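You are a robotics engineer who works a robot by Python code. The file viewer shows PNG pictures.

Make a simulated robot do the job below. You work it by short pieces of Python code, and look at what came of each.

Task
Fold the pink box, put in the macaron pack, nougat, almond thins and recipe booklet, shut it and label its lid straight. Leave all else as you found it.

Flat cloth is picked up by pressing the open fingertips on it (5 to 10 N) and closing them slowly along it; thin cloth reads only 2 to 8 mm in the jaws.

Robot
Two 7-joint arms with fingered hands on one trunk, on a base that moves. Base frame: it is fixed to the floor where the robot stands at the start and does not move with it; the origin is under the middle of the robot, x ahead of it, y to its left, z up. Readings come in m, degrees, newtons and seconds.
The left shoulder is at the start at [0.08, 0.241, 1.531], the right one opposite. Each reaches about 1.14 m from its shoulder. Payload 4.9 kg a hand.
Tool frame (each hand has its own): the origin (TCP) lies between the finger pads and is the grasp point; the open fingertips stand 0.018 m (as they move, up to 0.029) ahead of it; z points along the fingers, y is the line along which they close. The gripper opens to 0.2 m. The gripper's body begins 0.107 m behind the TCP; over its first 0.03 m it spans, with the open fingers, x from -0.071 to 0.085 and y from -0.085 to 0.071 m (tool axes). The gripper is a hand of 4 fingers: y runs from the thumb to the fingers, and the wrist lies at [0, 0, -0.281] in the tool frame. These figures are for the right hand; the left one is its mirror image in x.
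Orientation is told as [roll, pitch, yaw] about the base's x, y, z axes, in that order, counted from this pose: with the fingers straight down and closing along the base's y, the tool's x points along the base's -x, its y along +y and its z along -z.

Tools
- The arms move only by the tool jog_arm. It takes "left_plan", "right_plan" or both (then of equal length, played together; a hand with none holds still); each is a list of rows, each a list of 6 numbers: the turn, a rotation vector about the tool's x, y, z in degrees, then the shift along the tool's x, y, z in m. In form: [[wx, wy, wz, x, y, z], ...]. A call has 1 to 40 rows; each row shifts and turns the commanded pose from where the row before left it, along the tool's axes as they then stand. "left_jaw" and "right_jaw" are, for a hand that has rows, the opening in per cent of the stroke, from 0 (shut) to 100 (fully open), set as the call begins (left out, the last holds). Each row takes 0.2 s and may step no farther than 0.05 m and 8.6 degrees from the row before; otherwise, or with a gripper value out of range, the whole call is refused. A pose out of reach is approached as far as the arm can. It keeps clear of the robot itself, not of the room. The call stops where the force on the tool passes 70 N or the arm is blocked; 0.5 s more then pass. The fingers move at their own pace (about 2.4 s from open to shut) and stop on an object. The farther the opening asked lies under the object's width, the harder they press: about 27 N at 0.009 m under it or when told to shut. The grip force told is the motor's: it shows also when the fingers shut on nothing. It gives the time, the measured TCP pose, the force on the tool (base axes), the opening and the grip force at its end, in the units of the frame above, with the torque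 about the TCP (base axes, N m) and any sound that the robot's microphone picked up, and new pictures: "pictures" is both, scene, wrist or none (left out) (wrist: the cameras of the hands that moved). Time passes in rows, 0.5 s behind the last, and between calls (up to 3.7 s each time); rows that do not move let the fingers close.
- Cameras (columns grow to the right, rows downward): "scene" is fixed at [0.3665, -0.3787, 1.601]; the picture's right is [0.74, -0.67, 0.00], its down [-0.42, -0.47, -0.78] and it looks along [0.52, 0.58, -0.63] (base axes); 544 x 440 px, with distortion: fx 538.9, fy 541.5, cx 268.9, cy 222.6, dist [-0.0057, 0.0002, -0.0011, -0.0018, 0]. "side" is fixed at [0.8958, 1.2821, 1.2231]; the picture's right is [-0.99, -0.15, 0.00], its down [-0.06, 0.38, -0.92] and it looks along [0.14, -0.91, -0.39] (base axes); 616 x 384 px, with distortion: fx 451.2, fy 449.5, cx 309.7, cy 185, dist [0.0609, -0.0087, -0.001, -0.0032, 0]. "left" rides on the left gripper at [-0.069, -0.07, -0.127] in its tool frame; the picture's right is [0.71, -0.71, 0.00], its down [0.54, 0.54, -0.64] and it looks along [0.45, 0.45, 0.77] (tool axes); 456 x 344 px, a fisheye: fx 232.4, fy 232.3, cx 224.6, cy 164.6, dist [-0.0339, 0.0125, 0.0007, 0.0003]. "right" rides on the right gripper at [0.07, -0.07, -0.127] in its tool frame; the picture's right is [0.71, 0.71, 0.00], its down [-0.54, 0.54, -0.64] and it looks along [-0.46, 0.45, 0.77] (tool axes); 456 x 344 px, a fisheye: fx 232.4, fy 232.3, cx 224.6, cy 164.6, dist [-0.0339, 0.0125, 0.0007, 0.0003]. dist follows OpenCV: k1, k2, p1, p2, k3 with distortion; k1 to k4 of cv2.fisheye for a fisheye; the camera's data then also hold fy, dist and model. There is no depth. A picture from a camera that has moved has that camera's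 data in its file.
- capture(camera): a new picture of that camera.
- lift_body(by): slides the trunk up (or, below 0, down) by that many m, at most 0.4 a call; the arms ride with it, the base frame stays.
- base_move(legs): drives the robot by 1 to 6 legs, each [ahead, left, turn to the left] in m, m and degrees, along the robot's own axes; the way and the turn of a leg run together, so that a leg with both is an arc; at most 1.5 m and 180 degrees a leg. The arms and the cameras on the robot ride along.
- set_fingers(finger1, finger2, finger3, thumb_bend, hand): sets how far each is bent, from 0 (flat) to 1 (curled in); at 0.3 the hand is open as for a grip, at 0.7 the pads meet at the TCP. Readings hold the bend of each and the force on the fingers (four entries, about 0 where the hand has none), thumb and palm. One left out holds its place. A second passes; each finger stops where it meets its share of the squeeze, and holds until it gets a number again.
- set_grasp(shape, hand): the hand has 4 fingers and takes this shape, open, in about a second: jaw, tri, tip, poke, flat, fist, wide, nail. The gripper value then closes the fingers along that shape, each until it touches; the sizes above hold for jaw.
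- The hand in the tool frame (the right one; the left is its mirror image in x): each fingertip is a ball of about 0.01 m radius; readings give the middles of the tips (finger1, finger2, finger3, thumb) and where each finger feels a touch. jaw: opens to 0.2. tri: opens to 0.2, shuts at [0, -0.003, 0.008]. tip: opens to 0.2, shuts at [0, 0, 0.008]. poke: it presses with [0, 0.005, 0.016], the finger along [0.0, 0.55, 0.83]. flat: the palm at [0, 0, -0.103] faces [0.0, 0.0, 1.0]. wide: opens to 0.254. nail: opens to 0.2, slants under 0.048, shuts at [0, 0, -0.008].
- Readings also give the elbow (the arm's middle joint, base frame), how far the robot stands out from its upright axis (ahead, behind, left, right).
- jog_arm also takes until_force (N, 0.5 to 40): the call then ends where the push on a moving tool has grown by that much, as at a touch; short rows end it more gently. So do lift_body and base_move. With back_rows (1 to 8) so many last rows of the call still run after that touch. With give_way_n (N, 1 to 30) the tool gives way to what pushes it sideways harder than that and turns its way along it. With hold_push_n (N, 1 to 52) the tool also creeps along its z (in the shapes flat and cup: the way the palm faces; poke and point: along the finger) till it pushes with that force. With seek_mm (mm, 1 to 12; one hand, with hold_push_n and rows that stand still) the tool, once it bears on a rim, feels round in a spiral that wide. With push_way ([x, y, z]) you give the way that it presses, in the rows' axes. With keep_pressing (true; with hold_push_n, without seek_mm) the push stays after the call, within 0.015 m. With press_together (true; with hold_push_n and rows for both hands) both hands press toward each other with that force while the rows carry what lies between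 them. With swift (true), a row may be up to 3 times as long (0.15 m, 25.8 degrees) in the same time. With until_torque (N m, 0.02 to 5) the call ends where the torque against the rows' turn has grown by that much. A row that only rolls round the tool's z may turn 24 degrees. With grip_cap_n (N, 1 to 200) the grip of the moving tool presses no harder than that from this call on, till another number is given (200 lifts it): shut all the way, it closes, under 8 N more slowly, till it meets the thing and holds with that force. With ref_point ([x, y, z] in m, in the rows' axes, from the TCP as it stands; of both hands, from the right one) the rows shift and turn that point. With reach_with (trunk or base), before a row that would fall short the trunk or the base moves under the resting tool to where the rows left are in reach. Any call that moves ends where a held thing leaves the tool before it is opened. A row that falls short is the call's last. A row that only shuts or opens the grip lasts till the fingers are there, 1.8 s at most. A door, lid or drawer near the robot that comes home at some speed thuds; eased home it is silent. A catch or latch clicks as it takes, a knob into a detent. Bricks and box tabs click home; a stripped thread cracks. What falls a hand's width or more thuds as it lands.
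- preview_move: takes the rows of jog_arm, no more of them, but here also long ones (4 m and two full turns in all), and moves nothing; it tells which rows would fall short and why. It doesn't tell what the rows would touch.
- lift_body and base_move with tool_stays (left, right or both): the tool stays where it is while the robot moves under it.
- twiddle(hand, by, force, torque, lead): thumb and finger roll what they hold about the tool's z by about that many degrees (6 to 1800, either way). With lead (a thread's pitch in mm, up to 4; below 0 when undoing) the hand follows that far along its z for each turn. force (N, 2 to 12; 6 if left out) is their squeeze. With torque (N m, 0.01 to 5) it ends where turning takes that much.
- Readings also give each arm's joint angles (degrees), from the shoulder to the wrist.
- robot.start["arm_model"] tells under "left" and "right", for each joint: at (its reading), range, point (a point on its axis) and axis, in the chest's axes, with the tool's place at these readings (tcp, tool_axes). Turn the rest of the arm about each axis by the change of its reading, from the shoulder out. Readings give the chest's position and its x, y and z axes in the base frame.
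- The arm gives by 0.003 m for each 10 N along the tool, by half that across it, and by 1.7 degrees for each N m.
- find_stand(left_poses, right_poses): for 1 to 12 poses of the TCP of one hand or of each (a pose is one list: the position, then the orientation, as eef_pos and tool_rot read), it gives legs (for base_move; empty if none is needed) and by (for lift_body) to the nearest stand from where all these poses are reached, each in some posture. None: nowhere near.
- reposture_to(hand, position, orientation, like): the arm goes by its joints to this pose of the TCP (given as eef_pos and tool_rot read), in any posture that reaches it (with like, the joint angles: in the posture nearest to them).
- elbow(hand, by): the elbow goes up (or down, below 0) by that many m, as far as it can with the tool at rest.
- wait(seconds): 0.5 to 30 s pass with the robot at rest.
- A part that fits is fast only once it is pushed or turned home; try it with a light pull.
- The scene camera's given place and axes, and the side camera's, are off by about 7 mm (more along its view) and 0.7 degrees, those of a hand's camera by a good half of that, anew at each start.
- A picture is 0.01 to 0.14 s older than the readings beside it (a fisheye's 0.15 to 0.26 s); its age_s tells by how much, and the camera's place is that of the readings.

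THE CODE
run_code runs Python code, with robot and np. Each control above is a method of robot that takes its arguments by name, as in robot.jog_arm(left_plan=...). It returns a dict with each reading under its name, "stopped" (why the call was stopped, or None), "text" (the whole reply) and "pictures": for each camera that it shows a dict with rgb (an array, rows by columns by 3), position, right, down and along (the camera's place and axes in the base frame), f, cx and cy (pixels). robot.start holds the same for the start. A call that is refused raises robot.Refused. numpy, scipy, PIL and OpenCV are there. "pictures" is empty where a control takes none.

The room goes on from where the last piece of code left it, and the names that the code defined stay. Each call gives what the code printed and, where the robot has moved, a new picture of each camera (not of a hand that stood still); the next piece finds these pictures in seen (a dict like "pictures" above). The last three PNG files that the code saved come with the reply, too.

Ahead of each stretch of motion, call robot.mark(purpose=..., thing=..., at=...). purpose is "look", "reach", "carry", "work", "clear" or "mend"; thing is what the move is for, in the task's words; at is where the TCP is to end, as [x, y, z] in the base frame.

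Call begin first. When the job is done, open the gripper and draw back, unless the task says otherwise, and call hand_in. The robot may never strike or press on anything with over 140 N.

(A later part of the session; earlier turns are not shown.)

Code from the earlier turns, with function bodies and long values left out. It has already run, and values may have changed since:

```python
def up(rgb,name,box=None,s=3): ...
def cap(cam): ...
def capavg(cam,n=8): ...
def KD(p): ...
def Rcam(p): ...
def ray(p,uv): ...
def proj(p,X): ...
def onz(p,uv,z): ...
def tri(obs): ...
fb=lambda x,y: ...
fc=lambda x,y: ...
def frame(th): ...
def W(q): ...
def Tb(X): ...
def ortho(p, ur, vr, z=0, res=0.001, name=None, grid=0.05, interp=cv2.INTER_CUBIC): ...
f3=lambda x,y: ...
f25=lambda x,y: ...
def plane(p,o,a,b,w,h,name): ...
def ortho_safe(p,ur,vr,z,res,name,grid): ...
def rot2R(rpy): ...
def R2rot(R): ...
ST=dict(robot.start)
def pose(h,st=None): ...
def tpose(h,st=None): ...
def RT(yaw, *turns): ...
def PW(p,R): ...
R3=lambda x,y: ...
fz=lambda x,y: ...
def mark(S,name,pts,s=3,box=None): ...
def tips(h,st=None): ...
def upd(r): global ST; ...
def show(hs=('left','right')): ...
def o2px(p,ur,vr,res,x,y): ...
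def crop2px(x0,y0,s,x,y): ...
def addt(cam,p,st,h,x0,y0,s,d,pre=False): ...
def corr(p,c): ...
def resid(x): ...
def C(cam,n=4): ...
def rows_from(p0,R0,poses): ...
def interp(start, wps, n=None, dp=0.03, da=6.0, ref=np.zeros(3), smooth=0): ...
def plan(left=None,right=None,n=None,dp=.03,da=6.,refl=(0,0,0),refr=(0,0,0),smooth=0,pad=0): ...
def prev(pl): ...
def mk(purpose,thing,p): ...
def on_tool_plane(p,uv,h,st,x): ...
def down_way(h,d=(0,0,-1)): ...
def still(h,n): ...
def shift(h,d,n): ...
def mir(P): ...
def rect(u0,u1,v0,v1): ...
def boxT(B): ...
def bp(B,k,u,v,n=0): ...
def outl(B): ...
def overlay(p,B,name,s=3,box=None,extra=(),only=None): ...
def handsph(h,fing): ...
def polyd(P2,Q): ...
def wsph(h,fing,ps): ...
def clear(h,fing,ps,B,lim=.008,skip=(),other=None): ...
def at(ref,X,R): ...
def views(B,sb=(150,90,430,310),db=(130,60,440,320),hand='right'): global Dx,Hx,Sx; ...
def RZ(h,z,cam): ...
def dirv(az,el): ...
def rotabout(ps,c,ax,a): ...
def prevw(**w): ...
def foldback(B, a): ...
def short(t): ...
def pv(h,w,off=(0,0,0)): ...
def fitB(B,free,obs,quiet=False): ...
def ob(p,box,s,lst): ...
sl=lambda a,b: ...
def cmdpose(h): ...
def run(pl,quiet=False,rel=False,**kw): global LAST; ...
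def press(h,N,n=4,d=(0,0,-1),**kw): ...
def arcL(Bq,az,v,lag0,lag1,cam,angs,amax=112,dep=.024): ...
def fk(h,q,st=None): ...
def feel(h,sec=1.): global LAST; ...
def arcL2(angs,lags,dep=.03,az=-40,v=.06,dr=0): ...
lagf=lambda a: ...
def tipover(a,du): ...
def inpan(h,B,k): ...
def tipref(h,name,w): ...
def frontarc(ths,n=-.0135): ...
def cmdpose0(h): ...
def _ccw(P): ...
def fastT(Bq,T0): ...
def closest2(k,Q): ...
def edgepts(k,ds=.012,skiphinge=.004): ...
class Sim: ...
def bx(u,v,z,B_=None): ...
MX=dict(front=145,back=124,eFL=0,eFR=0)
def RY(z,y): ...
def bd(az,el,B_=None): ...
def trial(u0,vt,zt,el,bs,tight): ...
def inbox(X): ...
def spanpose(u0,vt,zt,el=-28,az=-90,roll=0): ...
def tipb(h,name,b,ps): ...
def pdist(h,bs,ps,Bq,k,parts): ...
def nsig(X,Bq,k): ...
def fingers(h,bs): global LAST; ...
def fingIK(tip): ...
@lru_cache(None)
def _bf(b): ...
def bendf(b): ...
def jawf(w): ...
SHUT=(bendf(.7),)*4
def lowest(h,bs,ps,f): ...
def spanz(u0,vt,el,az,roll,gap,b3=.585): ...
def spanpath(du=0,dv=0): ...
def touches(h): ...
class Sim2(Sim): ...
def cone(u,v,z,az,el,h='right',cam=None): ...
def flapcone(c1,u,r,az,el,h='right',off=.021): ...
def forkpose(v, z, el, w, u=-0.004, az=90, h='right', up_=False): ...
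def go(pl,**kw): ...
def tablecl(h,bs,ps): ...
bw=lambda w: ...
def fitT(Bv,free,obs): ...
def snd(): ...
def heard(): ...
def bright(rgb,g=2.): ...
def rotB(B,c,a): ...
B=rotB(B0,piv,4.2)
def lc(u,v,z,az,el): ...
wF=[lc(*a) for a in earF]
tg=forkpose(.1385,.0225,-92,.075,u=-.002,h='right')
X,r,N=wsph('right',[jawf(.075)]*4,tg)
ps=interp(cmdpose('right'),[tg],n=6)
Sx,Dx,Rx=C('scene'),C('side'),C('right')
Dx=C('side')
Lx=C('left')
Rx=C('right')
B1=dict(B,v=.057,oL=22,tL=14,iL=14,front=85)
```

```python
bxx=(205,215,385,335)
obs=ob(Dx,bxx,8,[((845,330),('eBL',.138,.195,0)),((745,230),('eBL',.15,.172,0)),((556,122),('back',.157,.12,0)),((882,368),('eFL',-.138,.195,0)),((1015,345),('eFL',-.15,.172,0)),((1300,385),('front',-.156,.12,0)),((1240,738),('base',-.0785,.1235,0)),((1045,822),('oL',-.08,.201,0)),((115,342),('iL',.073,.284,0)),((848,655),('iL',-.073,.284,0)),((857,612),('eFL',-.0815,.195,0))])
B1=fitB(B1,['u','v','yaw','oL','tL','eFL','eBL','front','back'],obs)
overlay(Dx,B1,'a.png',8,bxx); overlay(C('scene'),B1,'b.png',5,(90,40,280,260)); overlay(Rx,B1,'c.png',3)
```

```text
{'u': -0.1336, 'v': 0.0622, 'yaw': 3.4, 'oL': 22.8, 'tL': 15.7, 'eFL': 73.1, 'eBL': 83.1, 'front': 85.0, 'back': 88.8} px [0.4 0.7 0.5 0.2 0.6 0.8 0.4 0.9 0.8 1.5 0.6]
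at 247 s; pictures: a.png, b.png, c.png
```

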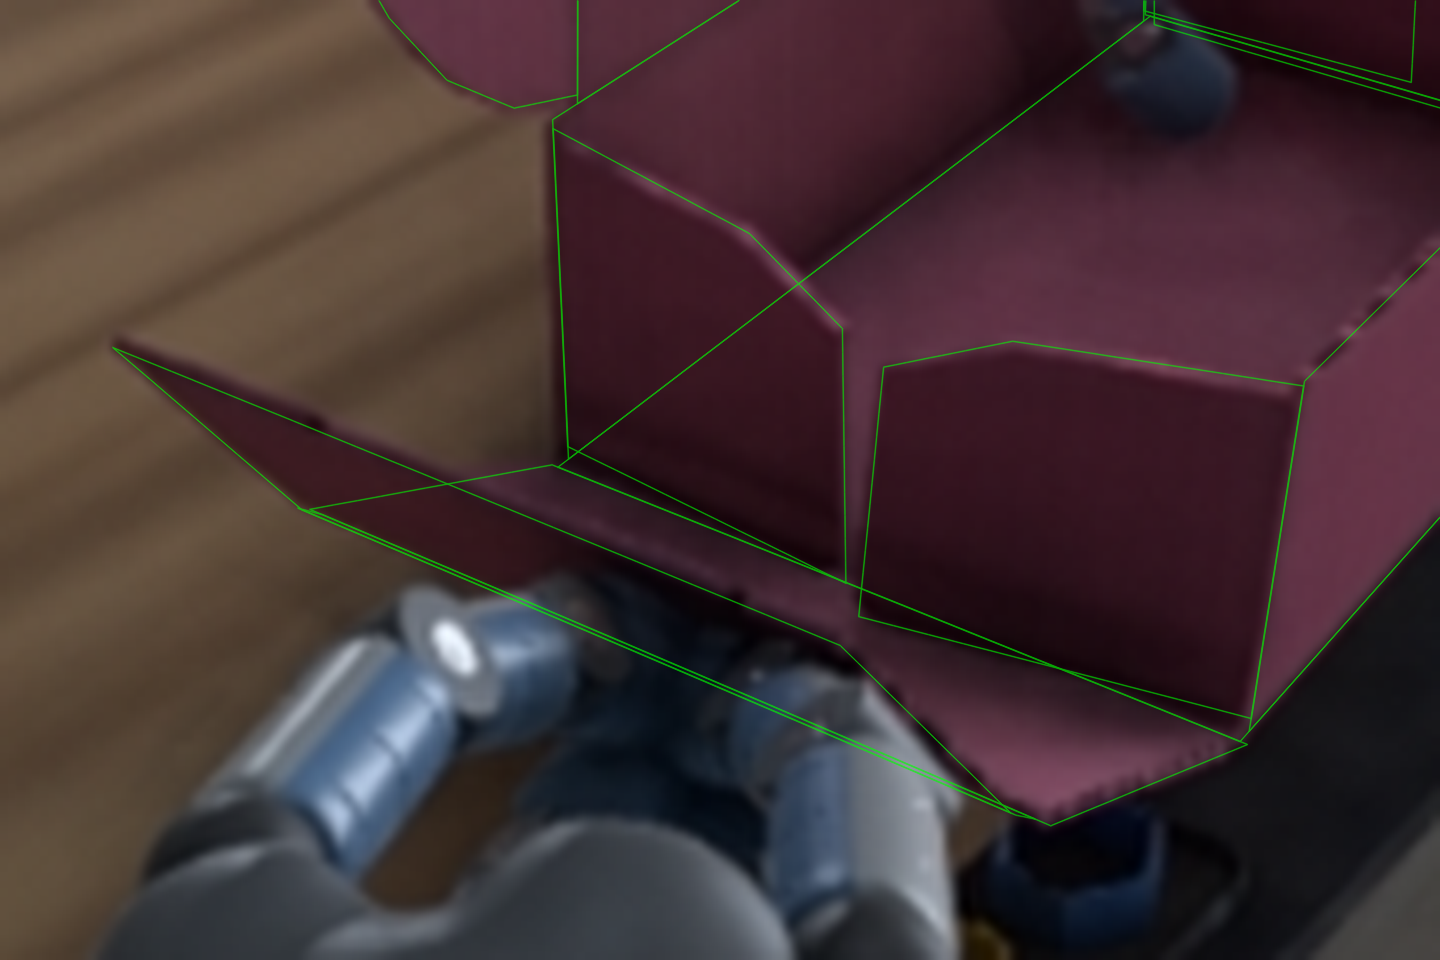

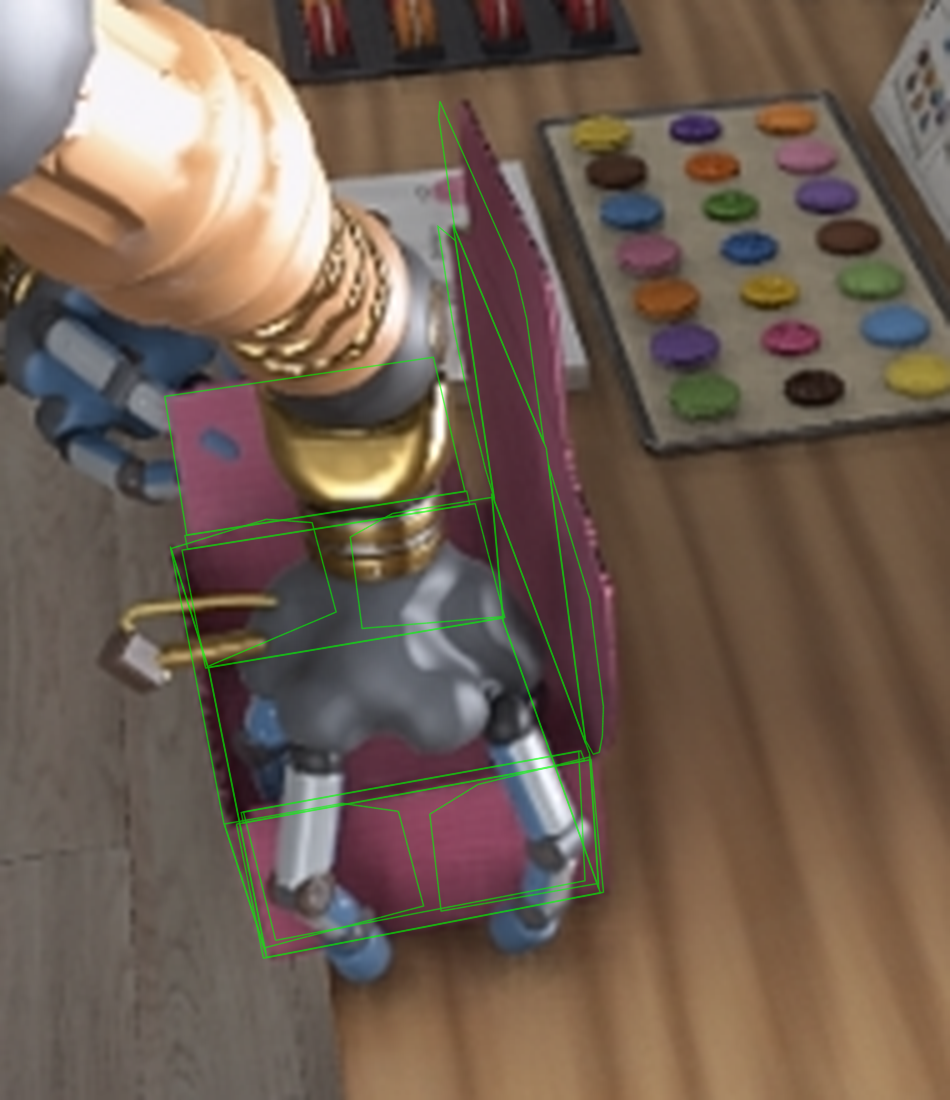

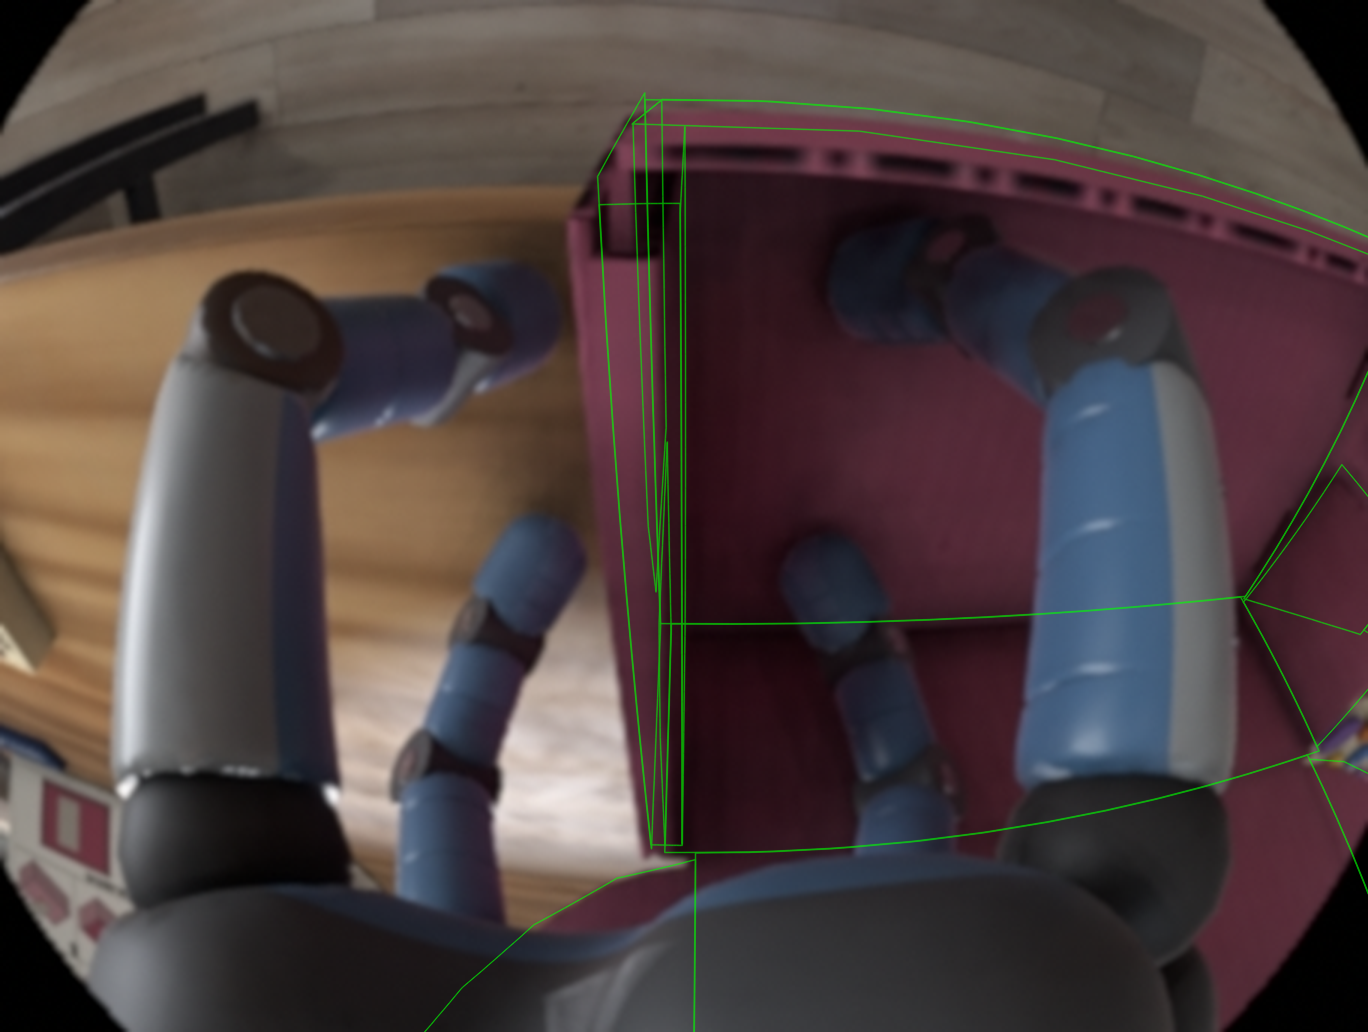

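```python
Bold=dict(B); 
# calibrate: what the simulator gives for the last push that left the ear at 72 deg
last=lc(-.029+.0012,.091+.0014,.045,80,-40)
S_=Sim2(dict(B,eFL=72,oL=0,front=86),dict(MX,eFL=134),['eFL'],[],rho=8.3); S_.lo={}; S_.lim.update(eFL=170); S_.go([{'left':([.7]*4,ps)} for ps in wF[-4:]+[last]])
B=dict(B1,u=-.1312,v=.0605,yaw=3.0,back=88,lid=2); T0=boxT(B)['base']
print(inbox(tpose('left')[0]+tpose('left')[1][:,2]*.008))
re=[(-.08,.245,.05,64,-12),(-.112,.238,.056,66,-20),(-.112,.205,.07,70,-32),(-.075,.172,.062,74,-39),(-.045,.158,.052,78,-41),(-.028,.135,.048,80,-41),(-.026,.107,.047,80,-42),(-.030,.091,.046,80,-42),(-.034,.083,.046,80,-42)]
wR=[lc(*a) for a in re]
S_=Sim2(dict(B,front=86),dict(MX,eFL=134,oL=23,tL=15,iL=15,eBL=146),['eFL','oL','tL','iL'],[],rho=8.3); S_.lo={}; S_.lim.update(eFL=170); S_.go([{'left':([.7]*4,ps)} for ps in [tpose('left')]+wR])
for ps in wR: print(clear('left',SHUT,ps,dict(B,oL=13,tL=3,iL=8),.01,skip=('eFL',),other=('right',[bendf(b) for b in ST['right_bend']],tpose('right'))))
print(pv('left',wR))
```

```text
0 eFL=70 |  | F [0. 0. 0.]
1 eFL=93 | Lf12>eFL:0.6 | F [-0.2  0.6 -0.1]
2 eFL=127 | Lf11>eFL:0.9 Lf12>eFL:0.9 | F [ 0.4  1.8 -0.1]
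3 eFL=144 | Lf11>eFL:2.0 | F [1.  1.8 0. ]
4 eFL=146 | Lf11>eFL:2.0 | F [1.1 1.8 0.1]
[-0.0456  0.239   0.0562]
0 eFL=70 oL=28 tL=10 iL=9 | Lf11>iL:0.7 Lf12>iL:0.7 | F [-0.1  1.4 -0.5]
1 eFL=70 oL=24 tL=8 iL=7 | Lf21>iL:0.3 Lf22>iL:0.3 | F [ 0.2  0.4 -0.5]
2 eFL=70 oL=14 tL=3 iL=3 |  | F [0. 0. 0.]
3 eFL=70 oL=14 tL=3 iL=3 |  | F [0. 0. 0.]
4 eFL=70 oL=14 tL=3 iL=3 |  | F [0. 0. 0.]
5 eFL=70 oL=14 tL=3 iL=3 |  | F [0. 0. 0.]
6 eFL=94 oL=14 tL=3 iL=3 | Lf12>eFL:0.6 | F [-0.2  0.6  0.1]
7 eFL=129 oL=14 tL=3 iL=3 | Lf11>eFL:0.9 Lf12>eFL:0.9 | F [0.5 1.8 0.1]
8 eFL=151 oL=14 tL=3 iL=3 | Lf11>eFL:2.0 | F [1.2 1.7 0.4]
9 eFL=161 oL=14 tL=3 iL=3 | Lf11>eFL:1.7 | F [1.3 1.2 0.4]
['f22-iL(in) 5', 'f31-iL(out) -1', 'f32-iL(in) -12', 'th2-iL(in) 1']
[]
[]
[]
[]
[]
['f31-eBL(out) 4', 'f32-eBL(out) 4']
['f31-eBL(out) 4', 'f32-eBL(in) 9']
['th1-front(in) 6', 'f31-eBL(out) 6']
(4, 'every row is in reach')
at 249 s; pictures: scene, side
```

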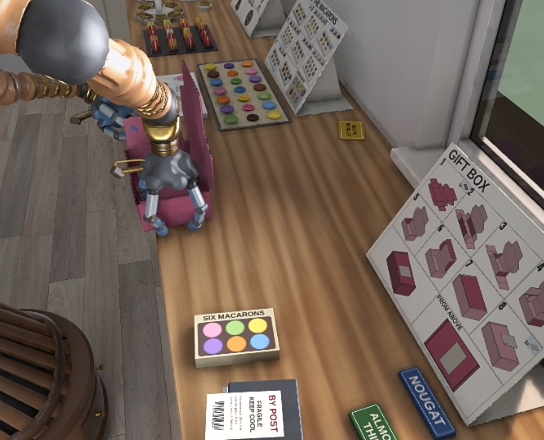

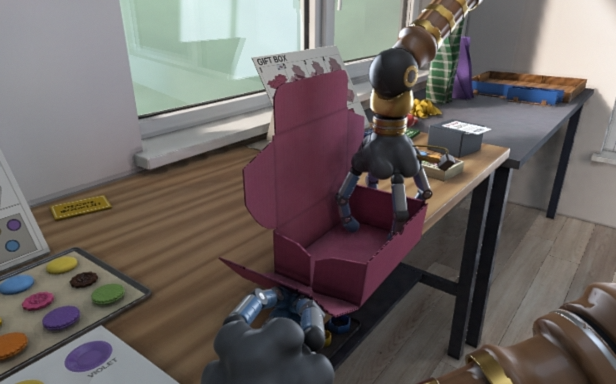

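```python
mk('mend','pink box',wR[-1][0])
w1=wR[:-2]+[lc(-.028,.097,.046,80,-42)]
go(plan(left=w1,dp=.022,da=5.5),rel=True)
run({'left':interp(tpose('left'),[lc(-.030,.091,.046,80,-42),lc(-.033,.084,.046,80,-42)],n=5)},rel=True,until_force=3.5); heard(); print(inbox(tpose('left')[0]+tpose('left')[1][:,2]*.008),ST['right_force'])
B.update(eFL=150,oL=13,tL=3,iL=5)
Sx,Dx,Lx=C('scene'),C('side'),C('left')
overlay(Sx,B,'a.png',5,(90,40,280,260));overlay(Dx,B,'b.png',4,(160,50,460,384));overlay(Lx,B,'c.png',3)
```

```text
t 252.3 left p [-0.1652  0.1599  0.0515] err [ 0.4 -1.8  0.1] 0.3 F [-0.7  0.9 -0.9] w 0.0 ff [0.8, 0.0, 0.3, 0.0, 0.0, 0.0] q [-19.2, -1.1, 33.7, 90.9, 48.3, -91.4, -53.0]
t 253.7 left p [-0.1703  0.149   0.0502] err [-0.4  0.5 -1.2] 0.5 F [-0.   0.1 -0.3] w 0.0 ff [0.9, 0.0, 0.0, 0.0, 0.1, 0.0] q [-19.8, -2.1, 32.8, 91.5, 49.4, -90.3, -52.0]
[]
[-0.0335  0.0845  0.0449] [-0.2, 1.3, 19.0]
at 255 s; pictures: scene, left, side, a.png, b.png, c.png
```

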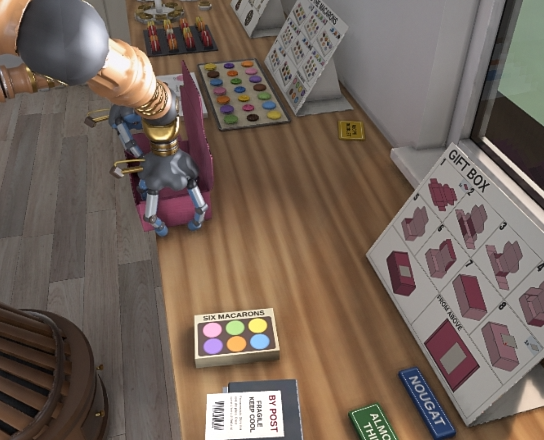

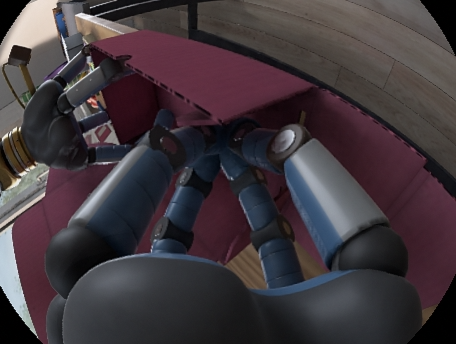

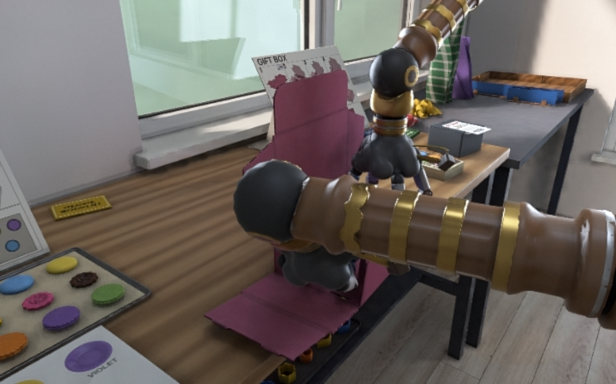

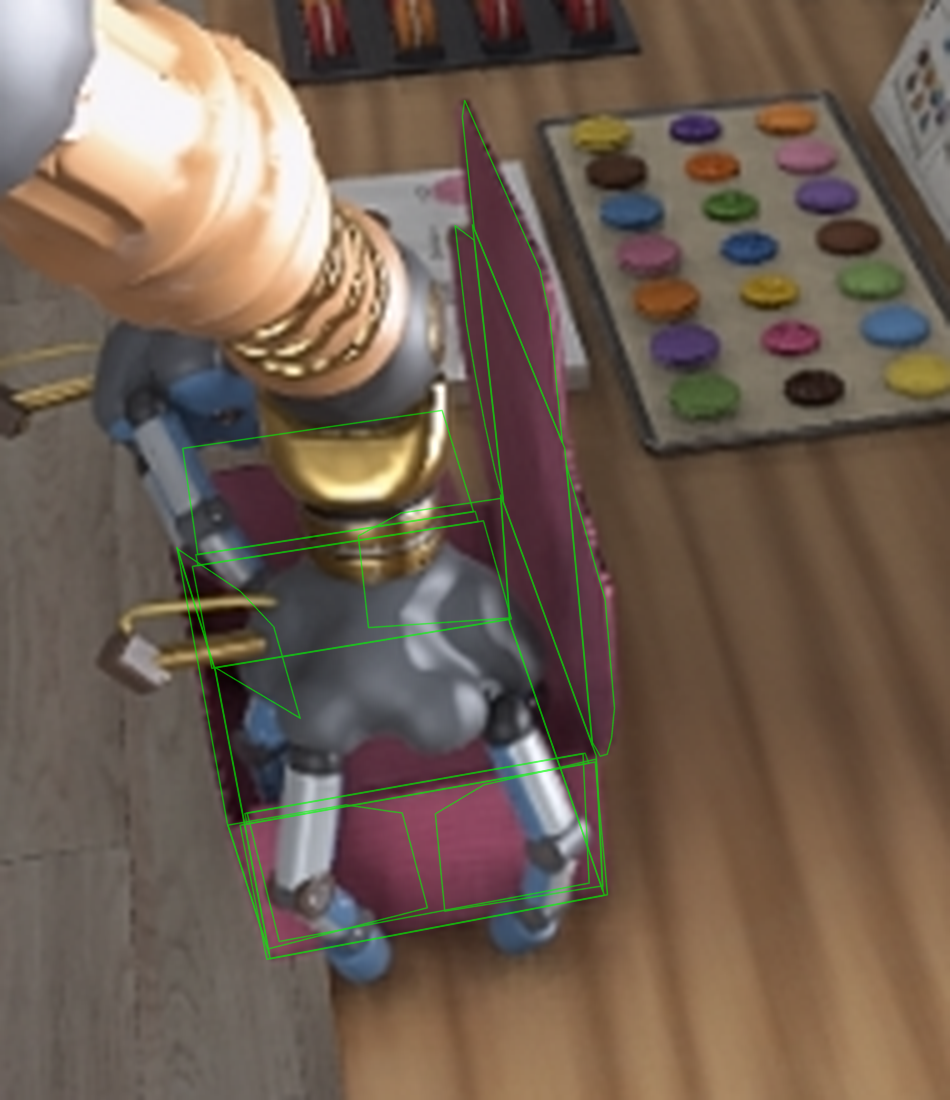

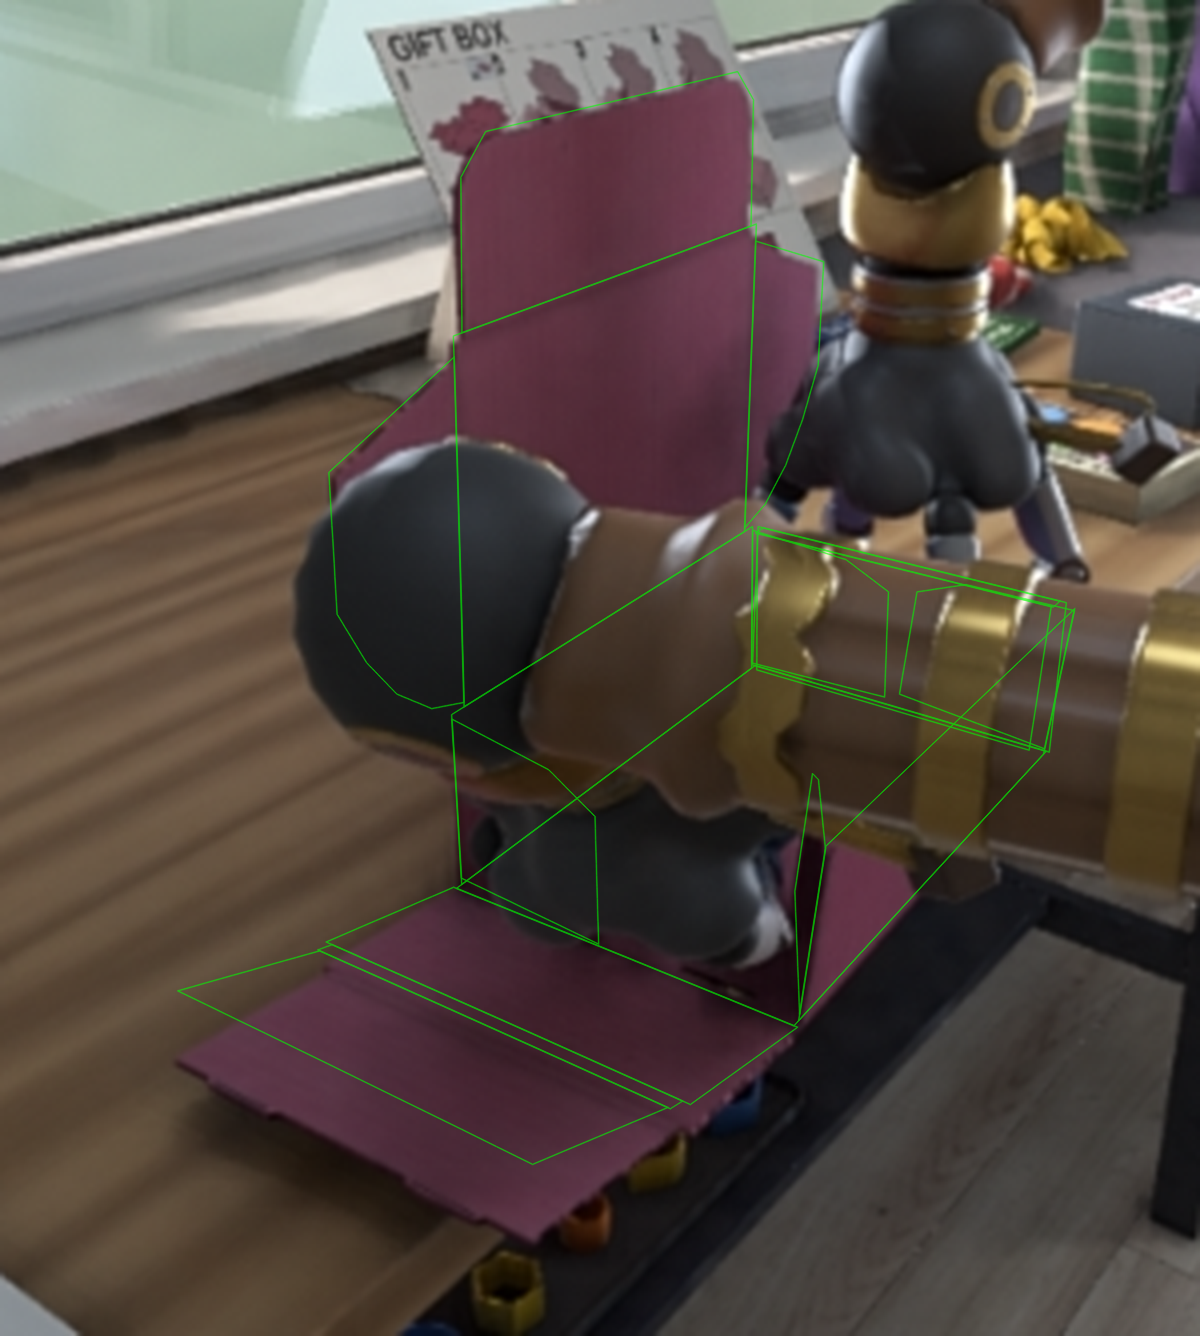

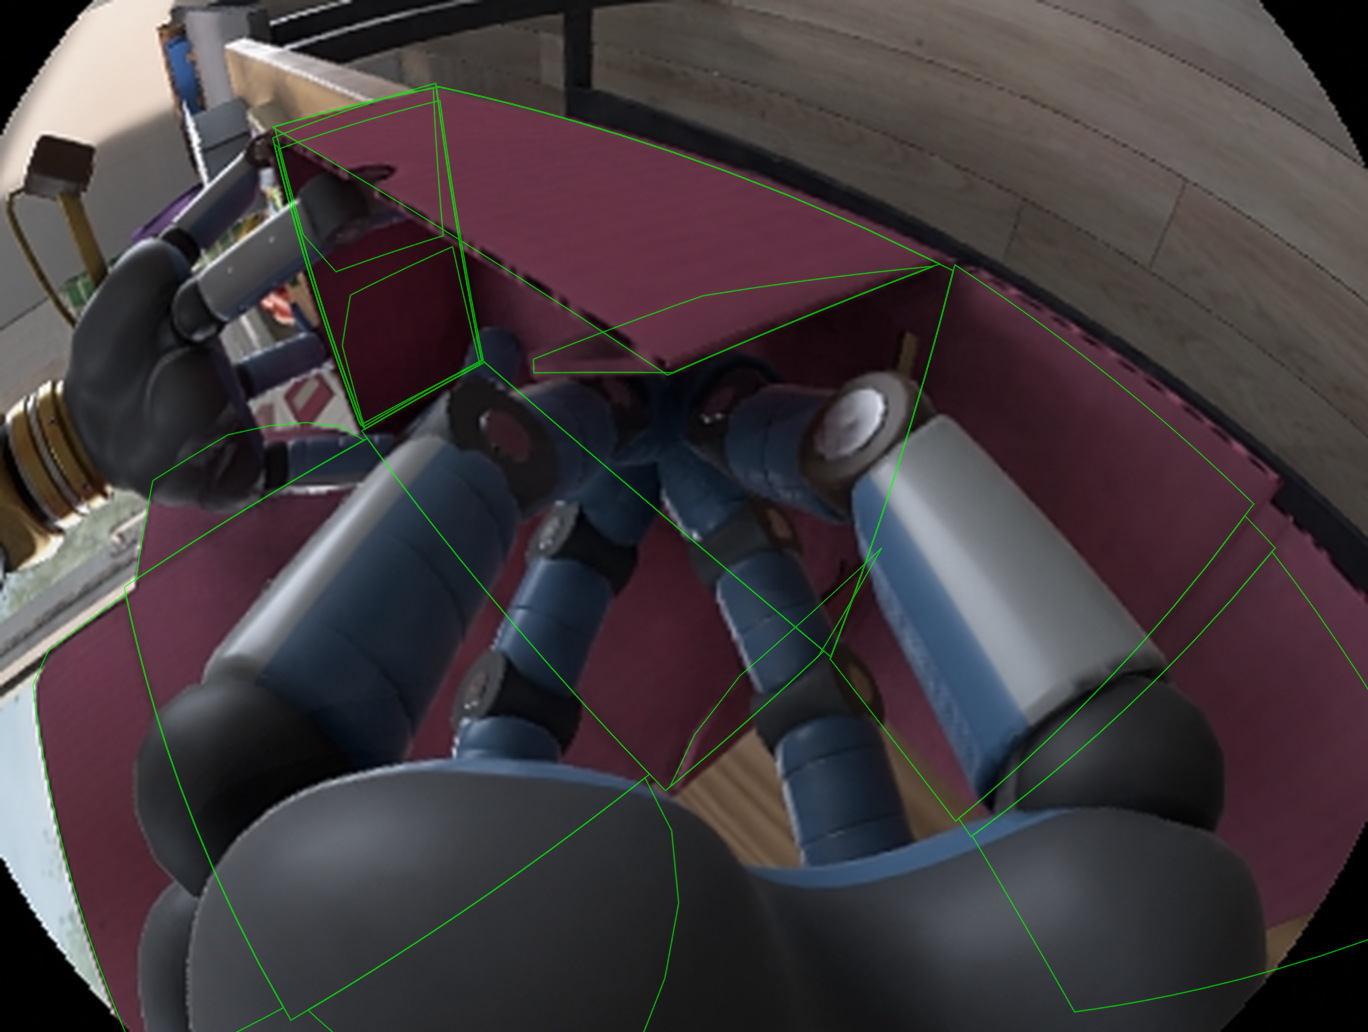

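```python
B.update(oL=7,tL=0,iL=1,eFL=83)
ex=[(-.028,.12,.052,79,-41),(-.05,.19,.064,72,-34),(-.10,.24,.056,63,-22),(-.124,.265,.025,57,-13),(-.108,.266,-.008,55,-9)]
lift=[(2,-.066,.135,55,-8),(9,-.063,.135,56,-8),(20,-.058,.135,59,-8),(32,-.048,.135,64,-8),(45,-.035,.132,70,-8)]
wE=[lc(*a) for a in ex]; wL=[flapcone(*a,h='left') for a in lift]
for ps in interp(tpose('left'),wE,dp=.025): print(inbox(ps[0]).round(3),clear('left',SHUT,ps,B,.006,skip=('eFL',)),tablecl('left',[.7]*4,ps))
for ps in wL: print(tablecl('left',[.7]*4,ps))
pl={'left':interp(tpose('left'),wE,dp=.027,da=5.5)+interp(wE[-1],wL,dp=.016,da=4)}; print(len(pl['left']))
mk('work','pink box',wL[-1][0])
go(pl,rel=True); heard(); print(ST['right_force'],ST['right_torque'])
B.update(oL=45,tL=5,iL=5)
Sx,Dx,Lx=C('scene'),C('side'),C('left')
overlay(Sx,B,'a.png',5,(90,40,280,260));overlay(Dx,B,'b.png',4,(160,50,460,384));overlay(Lx,B,'c.png',3)
```

```text
[-0.031  0.114  0.055] [] th2 32
[-0.033  0.137  0.059] [] th2 36
[-0.04   0.16   0.063] [] th2 40
[-0.048  0.183  0.066] [] th2 45
[-0.06   0.204  0.067] [] f32 48
[-0.077  0.221  0.064] [] f31 51
[-0.094  0.238  0.061] [] f31 59
[-0.109  0.253  0.051] [] f31 65
[-0.122  0.265  0.035] [] f32 71
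[-0.123  0.272  0.015] [] f32 67
[-0.113  0.272 -0.007] [] f22 57
f22 14
f32 11
f31 12
f30 21
body 41
21
t 259.8 left p [-0.181   0.2983  0.0794] err [ 0.4  1.  -1.2] 0.4 F [-0.2  0.9 -0.5] w 0.0 ff [0.1, 0.0, 0.0, 0.1, 0.0, 0.0] q [-0.8, 9.2, 51.7, 65.3, 65.8, -110.8, -72.0]
[]
[-1.3, -0.8, 16.6] [0.73, -0.23, -0.1]
at 261 s; pictures: scene, left, side, a.png, b.png, c.png
```

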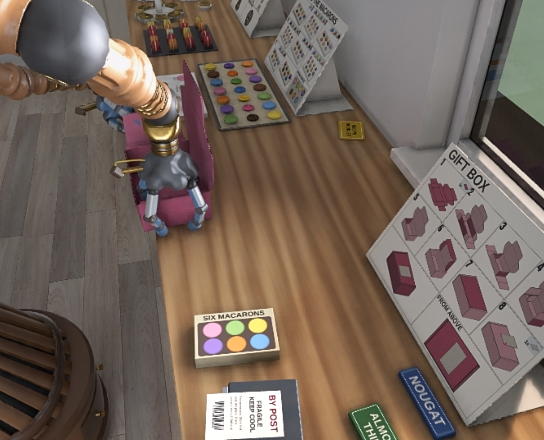

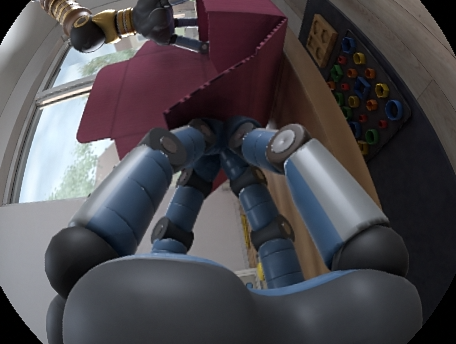

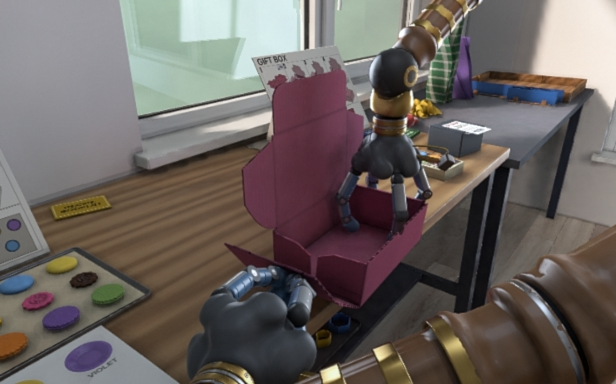

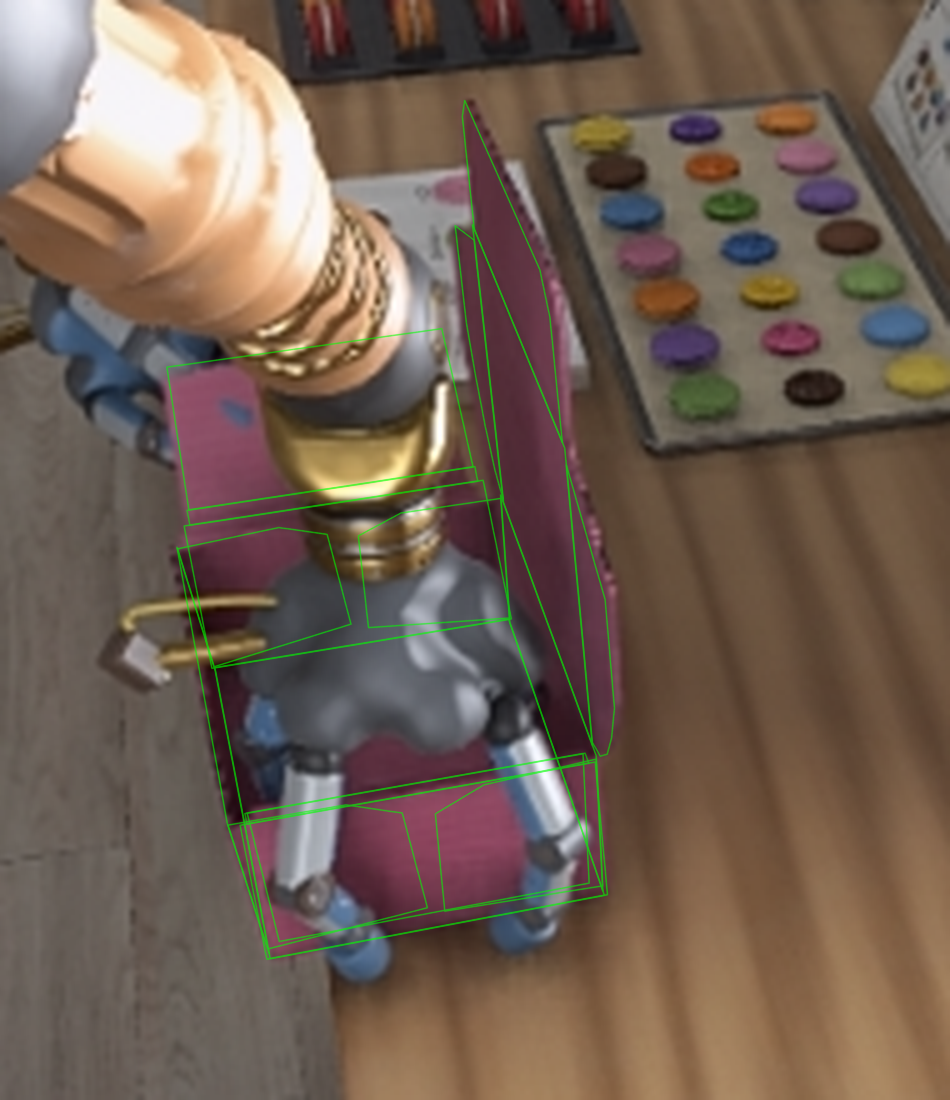

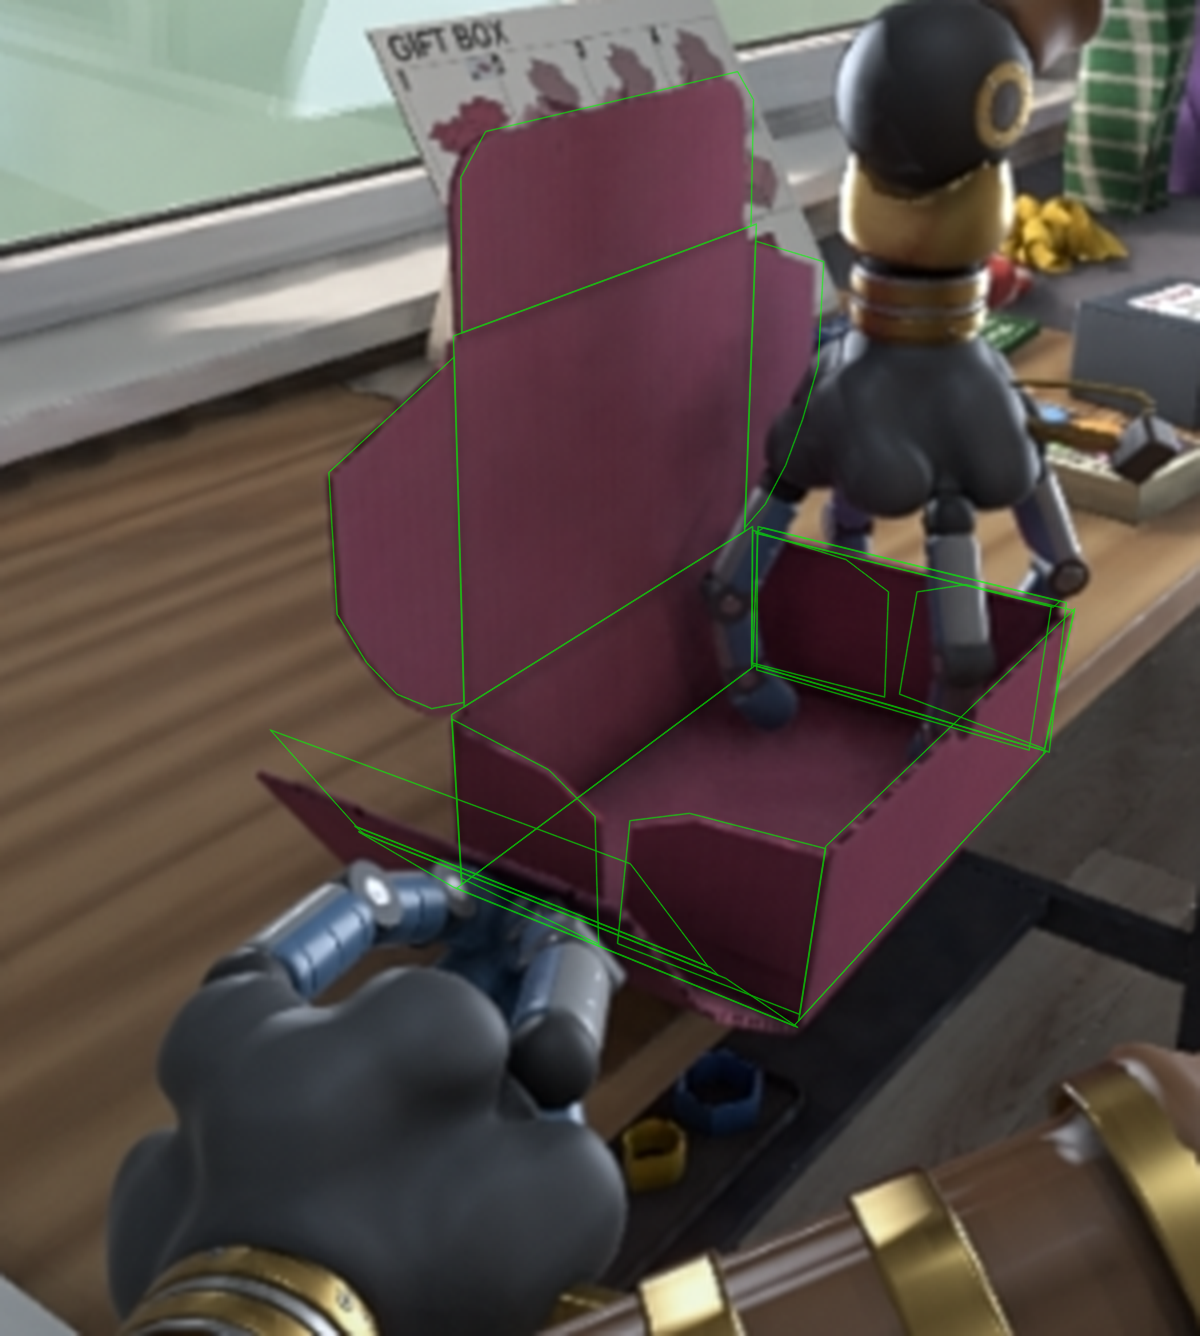

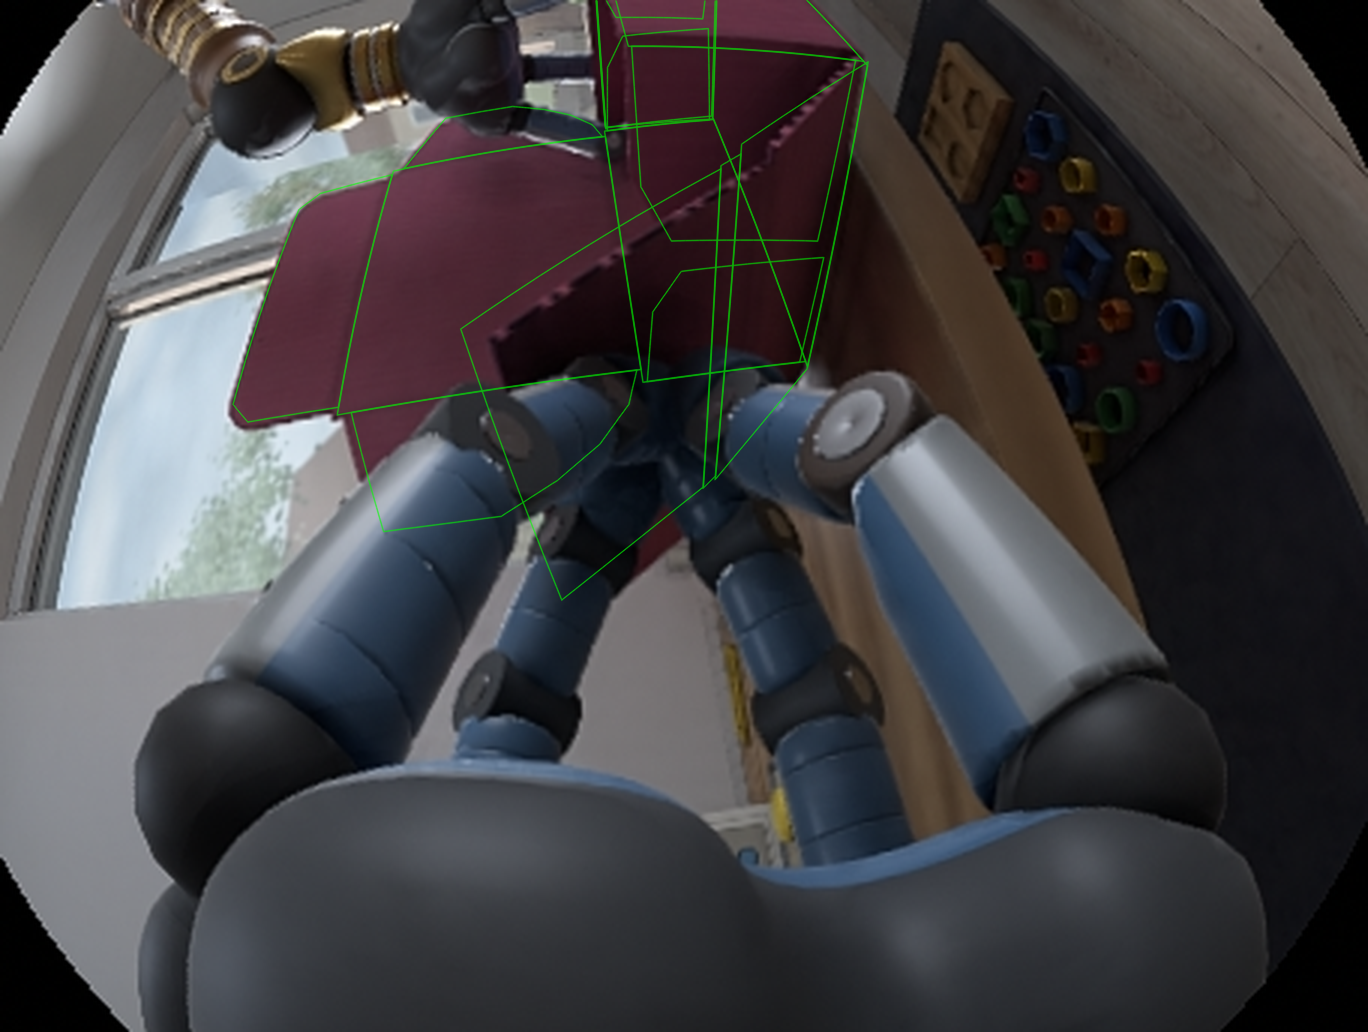

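```python
fk_=[(.222,.052,-8,-.026,74),(.19,.054,-8,-.016,80),(.158,.055,-8,-.006,86),(.146,.056,-10,-.004,88),(.140,.055,-20,-.004,90),(.138,.053,-32,-.004,90),(.1375,.051,-45,-.004,90),(.1375,.049,-58,-.004,90),(.1375,.047,-70,-.004,90),(.1375,.044,-84,-.004,90)]
wK=[forkpose(v,z,el,.085,u,az,'left') for v,z,el,u,az in fk_]
print(pv('left',wK))
RB=ST['right_bend']
for ps in wK: print('K',inbox(ps[0]).round(3),clear('left',[jawf(.085)]*4,ps,dict(B,eBL=90,eFL=90),.006,skip=('oL','tL','iL'),other=('right',[bendf(b) for b in RB],tpose('right'))))
pl={'left':interp(tpose('left'),wK[:1],n=6)+interp(wK[0],wK[1:4],n=8)}
mk('work','pink box',wK[3][0])
go(pl,rel=True,left_jaw=42.5); heard(); print(ST['right_force'],ST['right_torque'],ST['left_bend']); print(inbox(Tb(tips('left'))).round(4))
B.update(oL=80,tL=5,iL=5)
Sx,Dx,Lx=C('scene'),C('side'),C('left')
overlay(Sx,B,'a.png',5,(90,40,280,260));overlay(Dx,B,'b.png',4,(160,50,460,384));overlay(Lx,B,'c.png',3)
```

```text
(5, 'every row is in reach')
K [-0.027  0.225  0.09 ] []
K [-0.016  0.193  0.092] []
K [-0.006  0.161  0.093] []
K [-0.004  0.147  0.094] []
K [-0.004  0.135  0.093] []
K [-0.004  0.125  0.089] ['th2-eFL(out) 6', 'f32-eBL(out) 6']
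K [-0.004  0.117  0.083] ['th2-eFL(out) 5', 'f32-eBL(out) 5']
K [-0.004  0.11   0.076] ['th2-eFL(out) 5', 'f32-eBL(out) 5']
K [-0.004  0.105  0.067] ['th2-eFL(out) 5', 'f32-eBL(out) 5']
K [-0.004  0.101  0.056] ['th2-eFL(out) 5', 'f32-eBL(out) 5']
t 266.5 left p [-0.1431  0.2066  0.0958] err [-0.2 -0.9  1.5] 0.4 F [-0.3  1.4 -0.5] w 0.0863 ff [0.9, 0.1, 0.0, 0.0, 0.0, 0.0] q [-0.7, 16.9, 40.4, 59.0, 58.2, -115.0, -69.8]
[]
[-0.9, -1.1, 18.9] [0.73, -0.19, -0.03] [0.53, 0.53, 0.53, 0.53]
[[-0.0415  0.1311  0.1313]
 [ 0.0324  0.1335  0.1311]
 [ 0.0326  0.1462  0.0585]
 [-0.0412  0.1441  0.0588]]
at 268 s; pictures: scene, left, side, a.png, b.png, c.png
```

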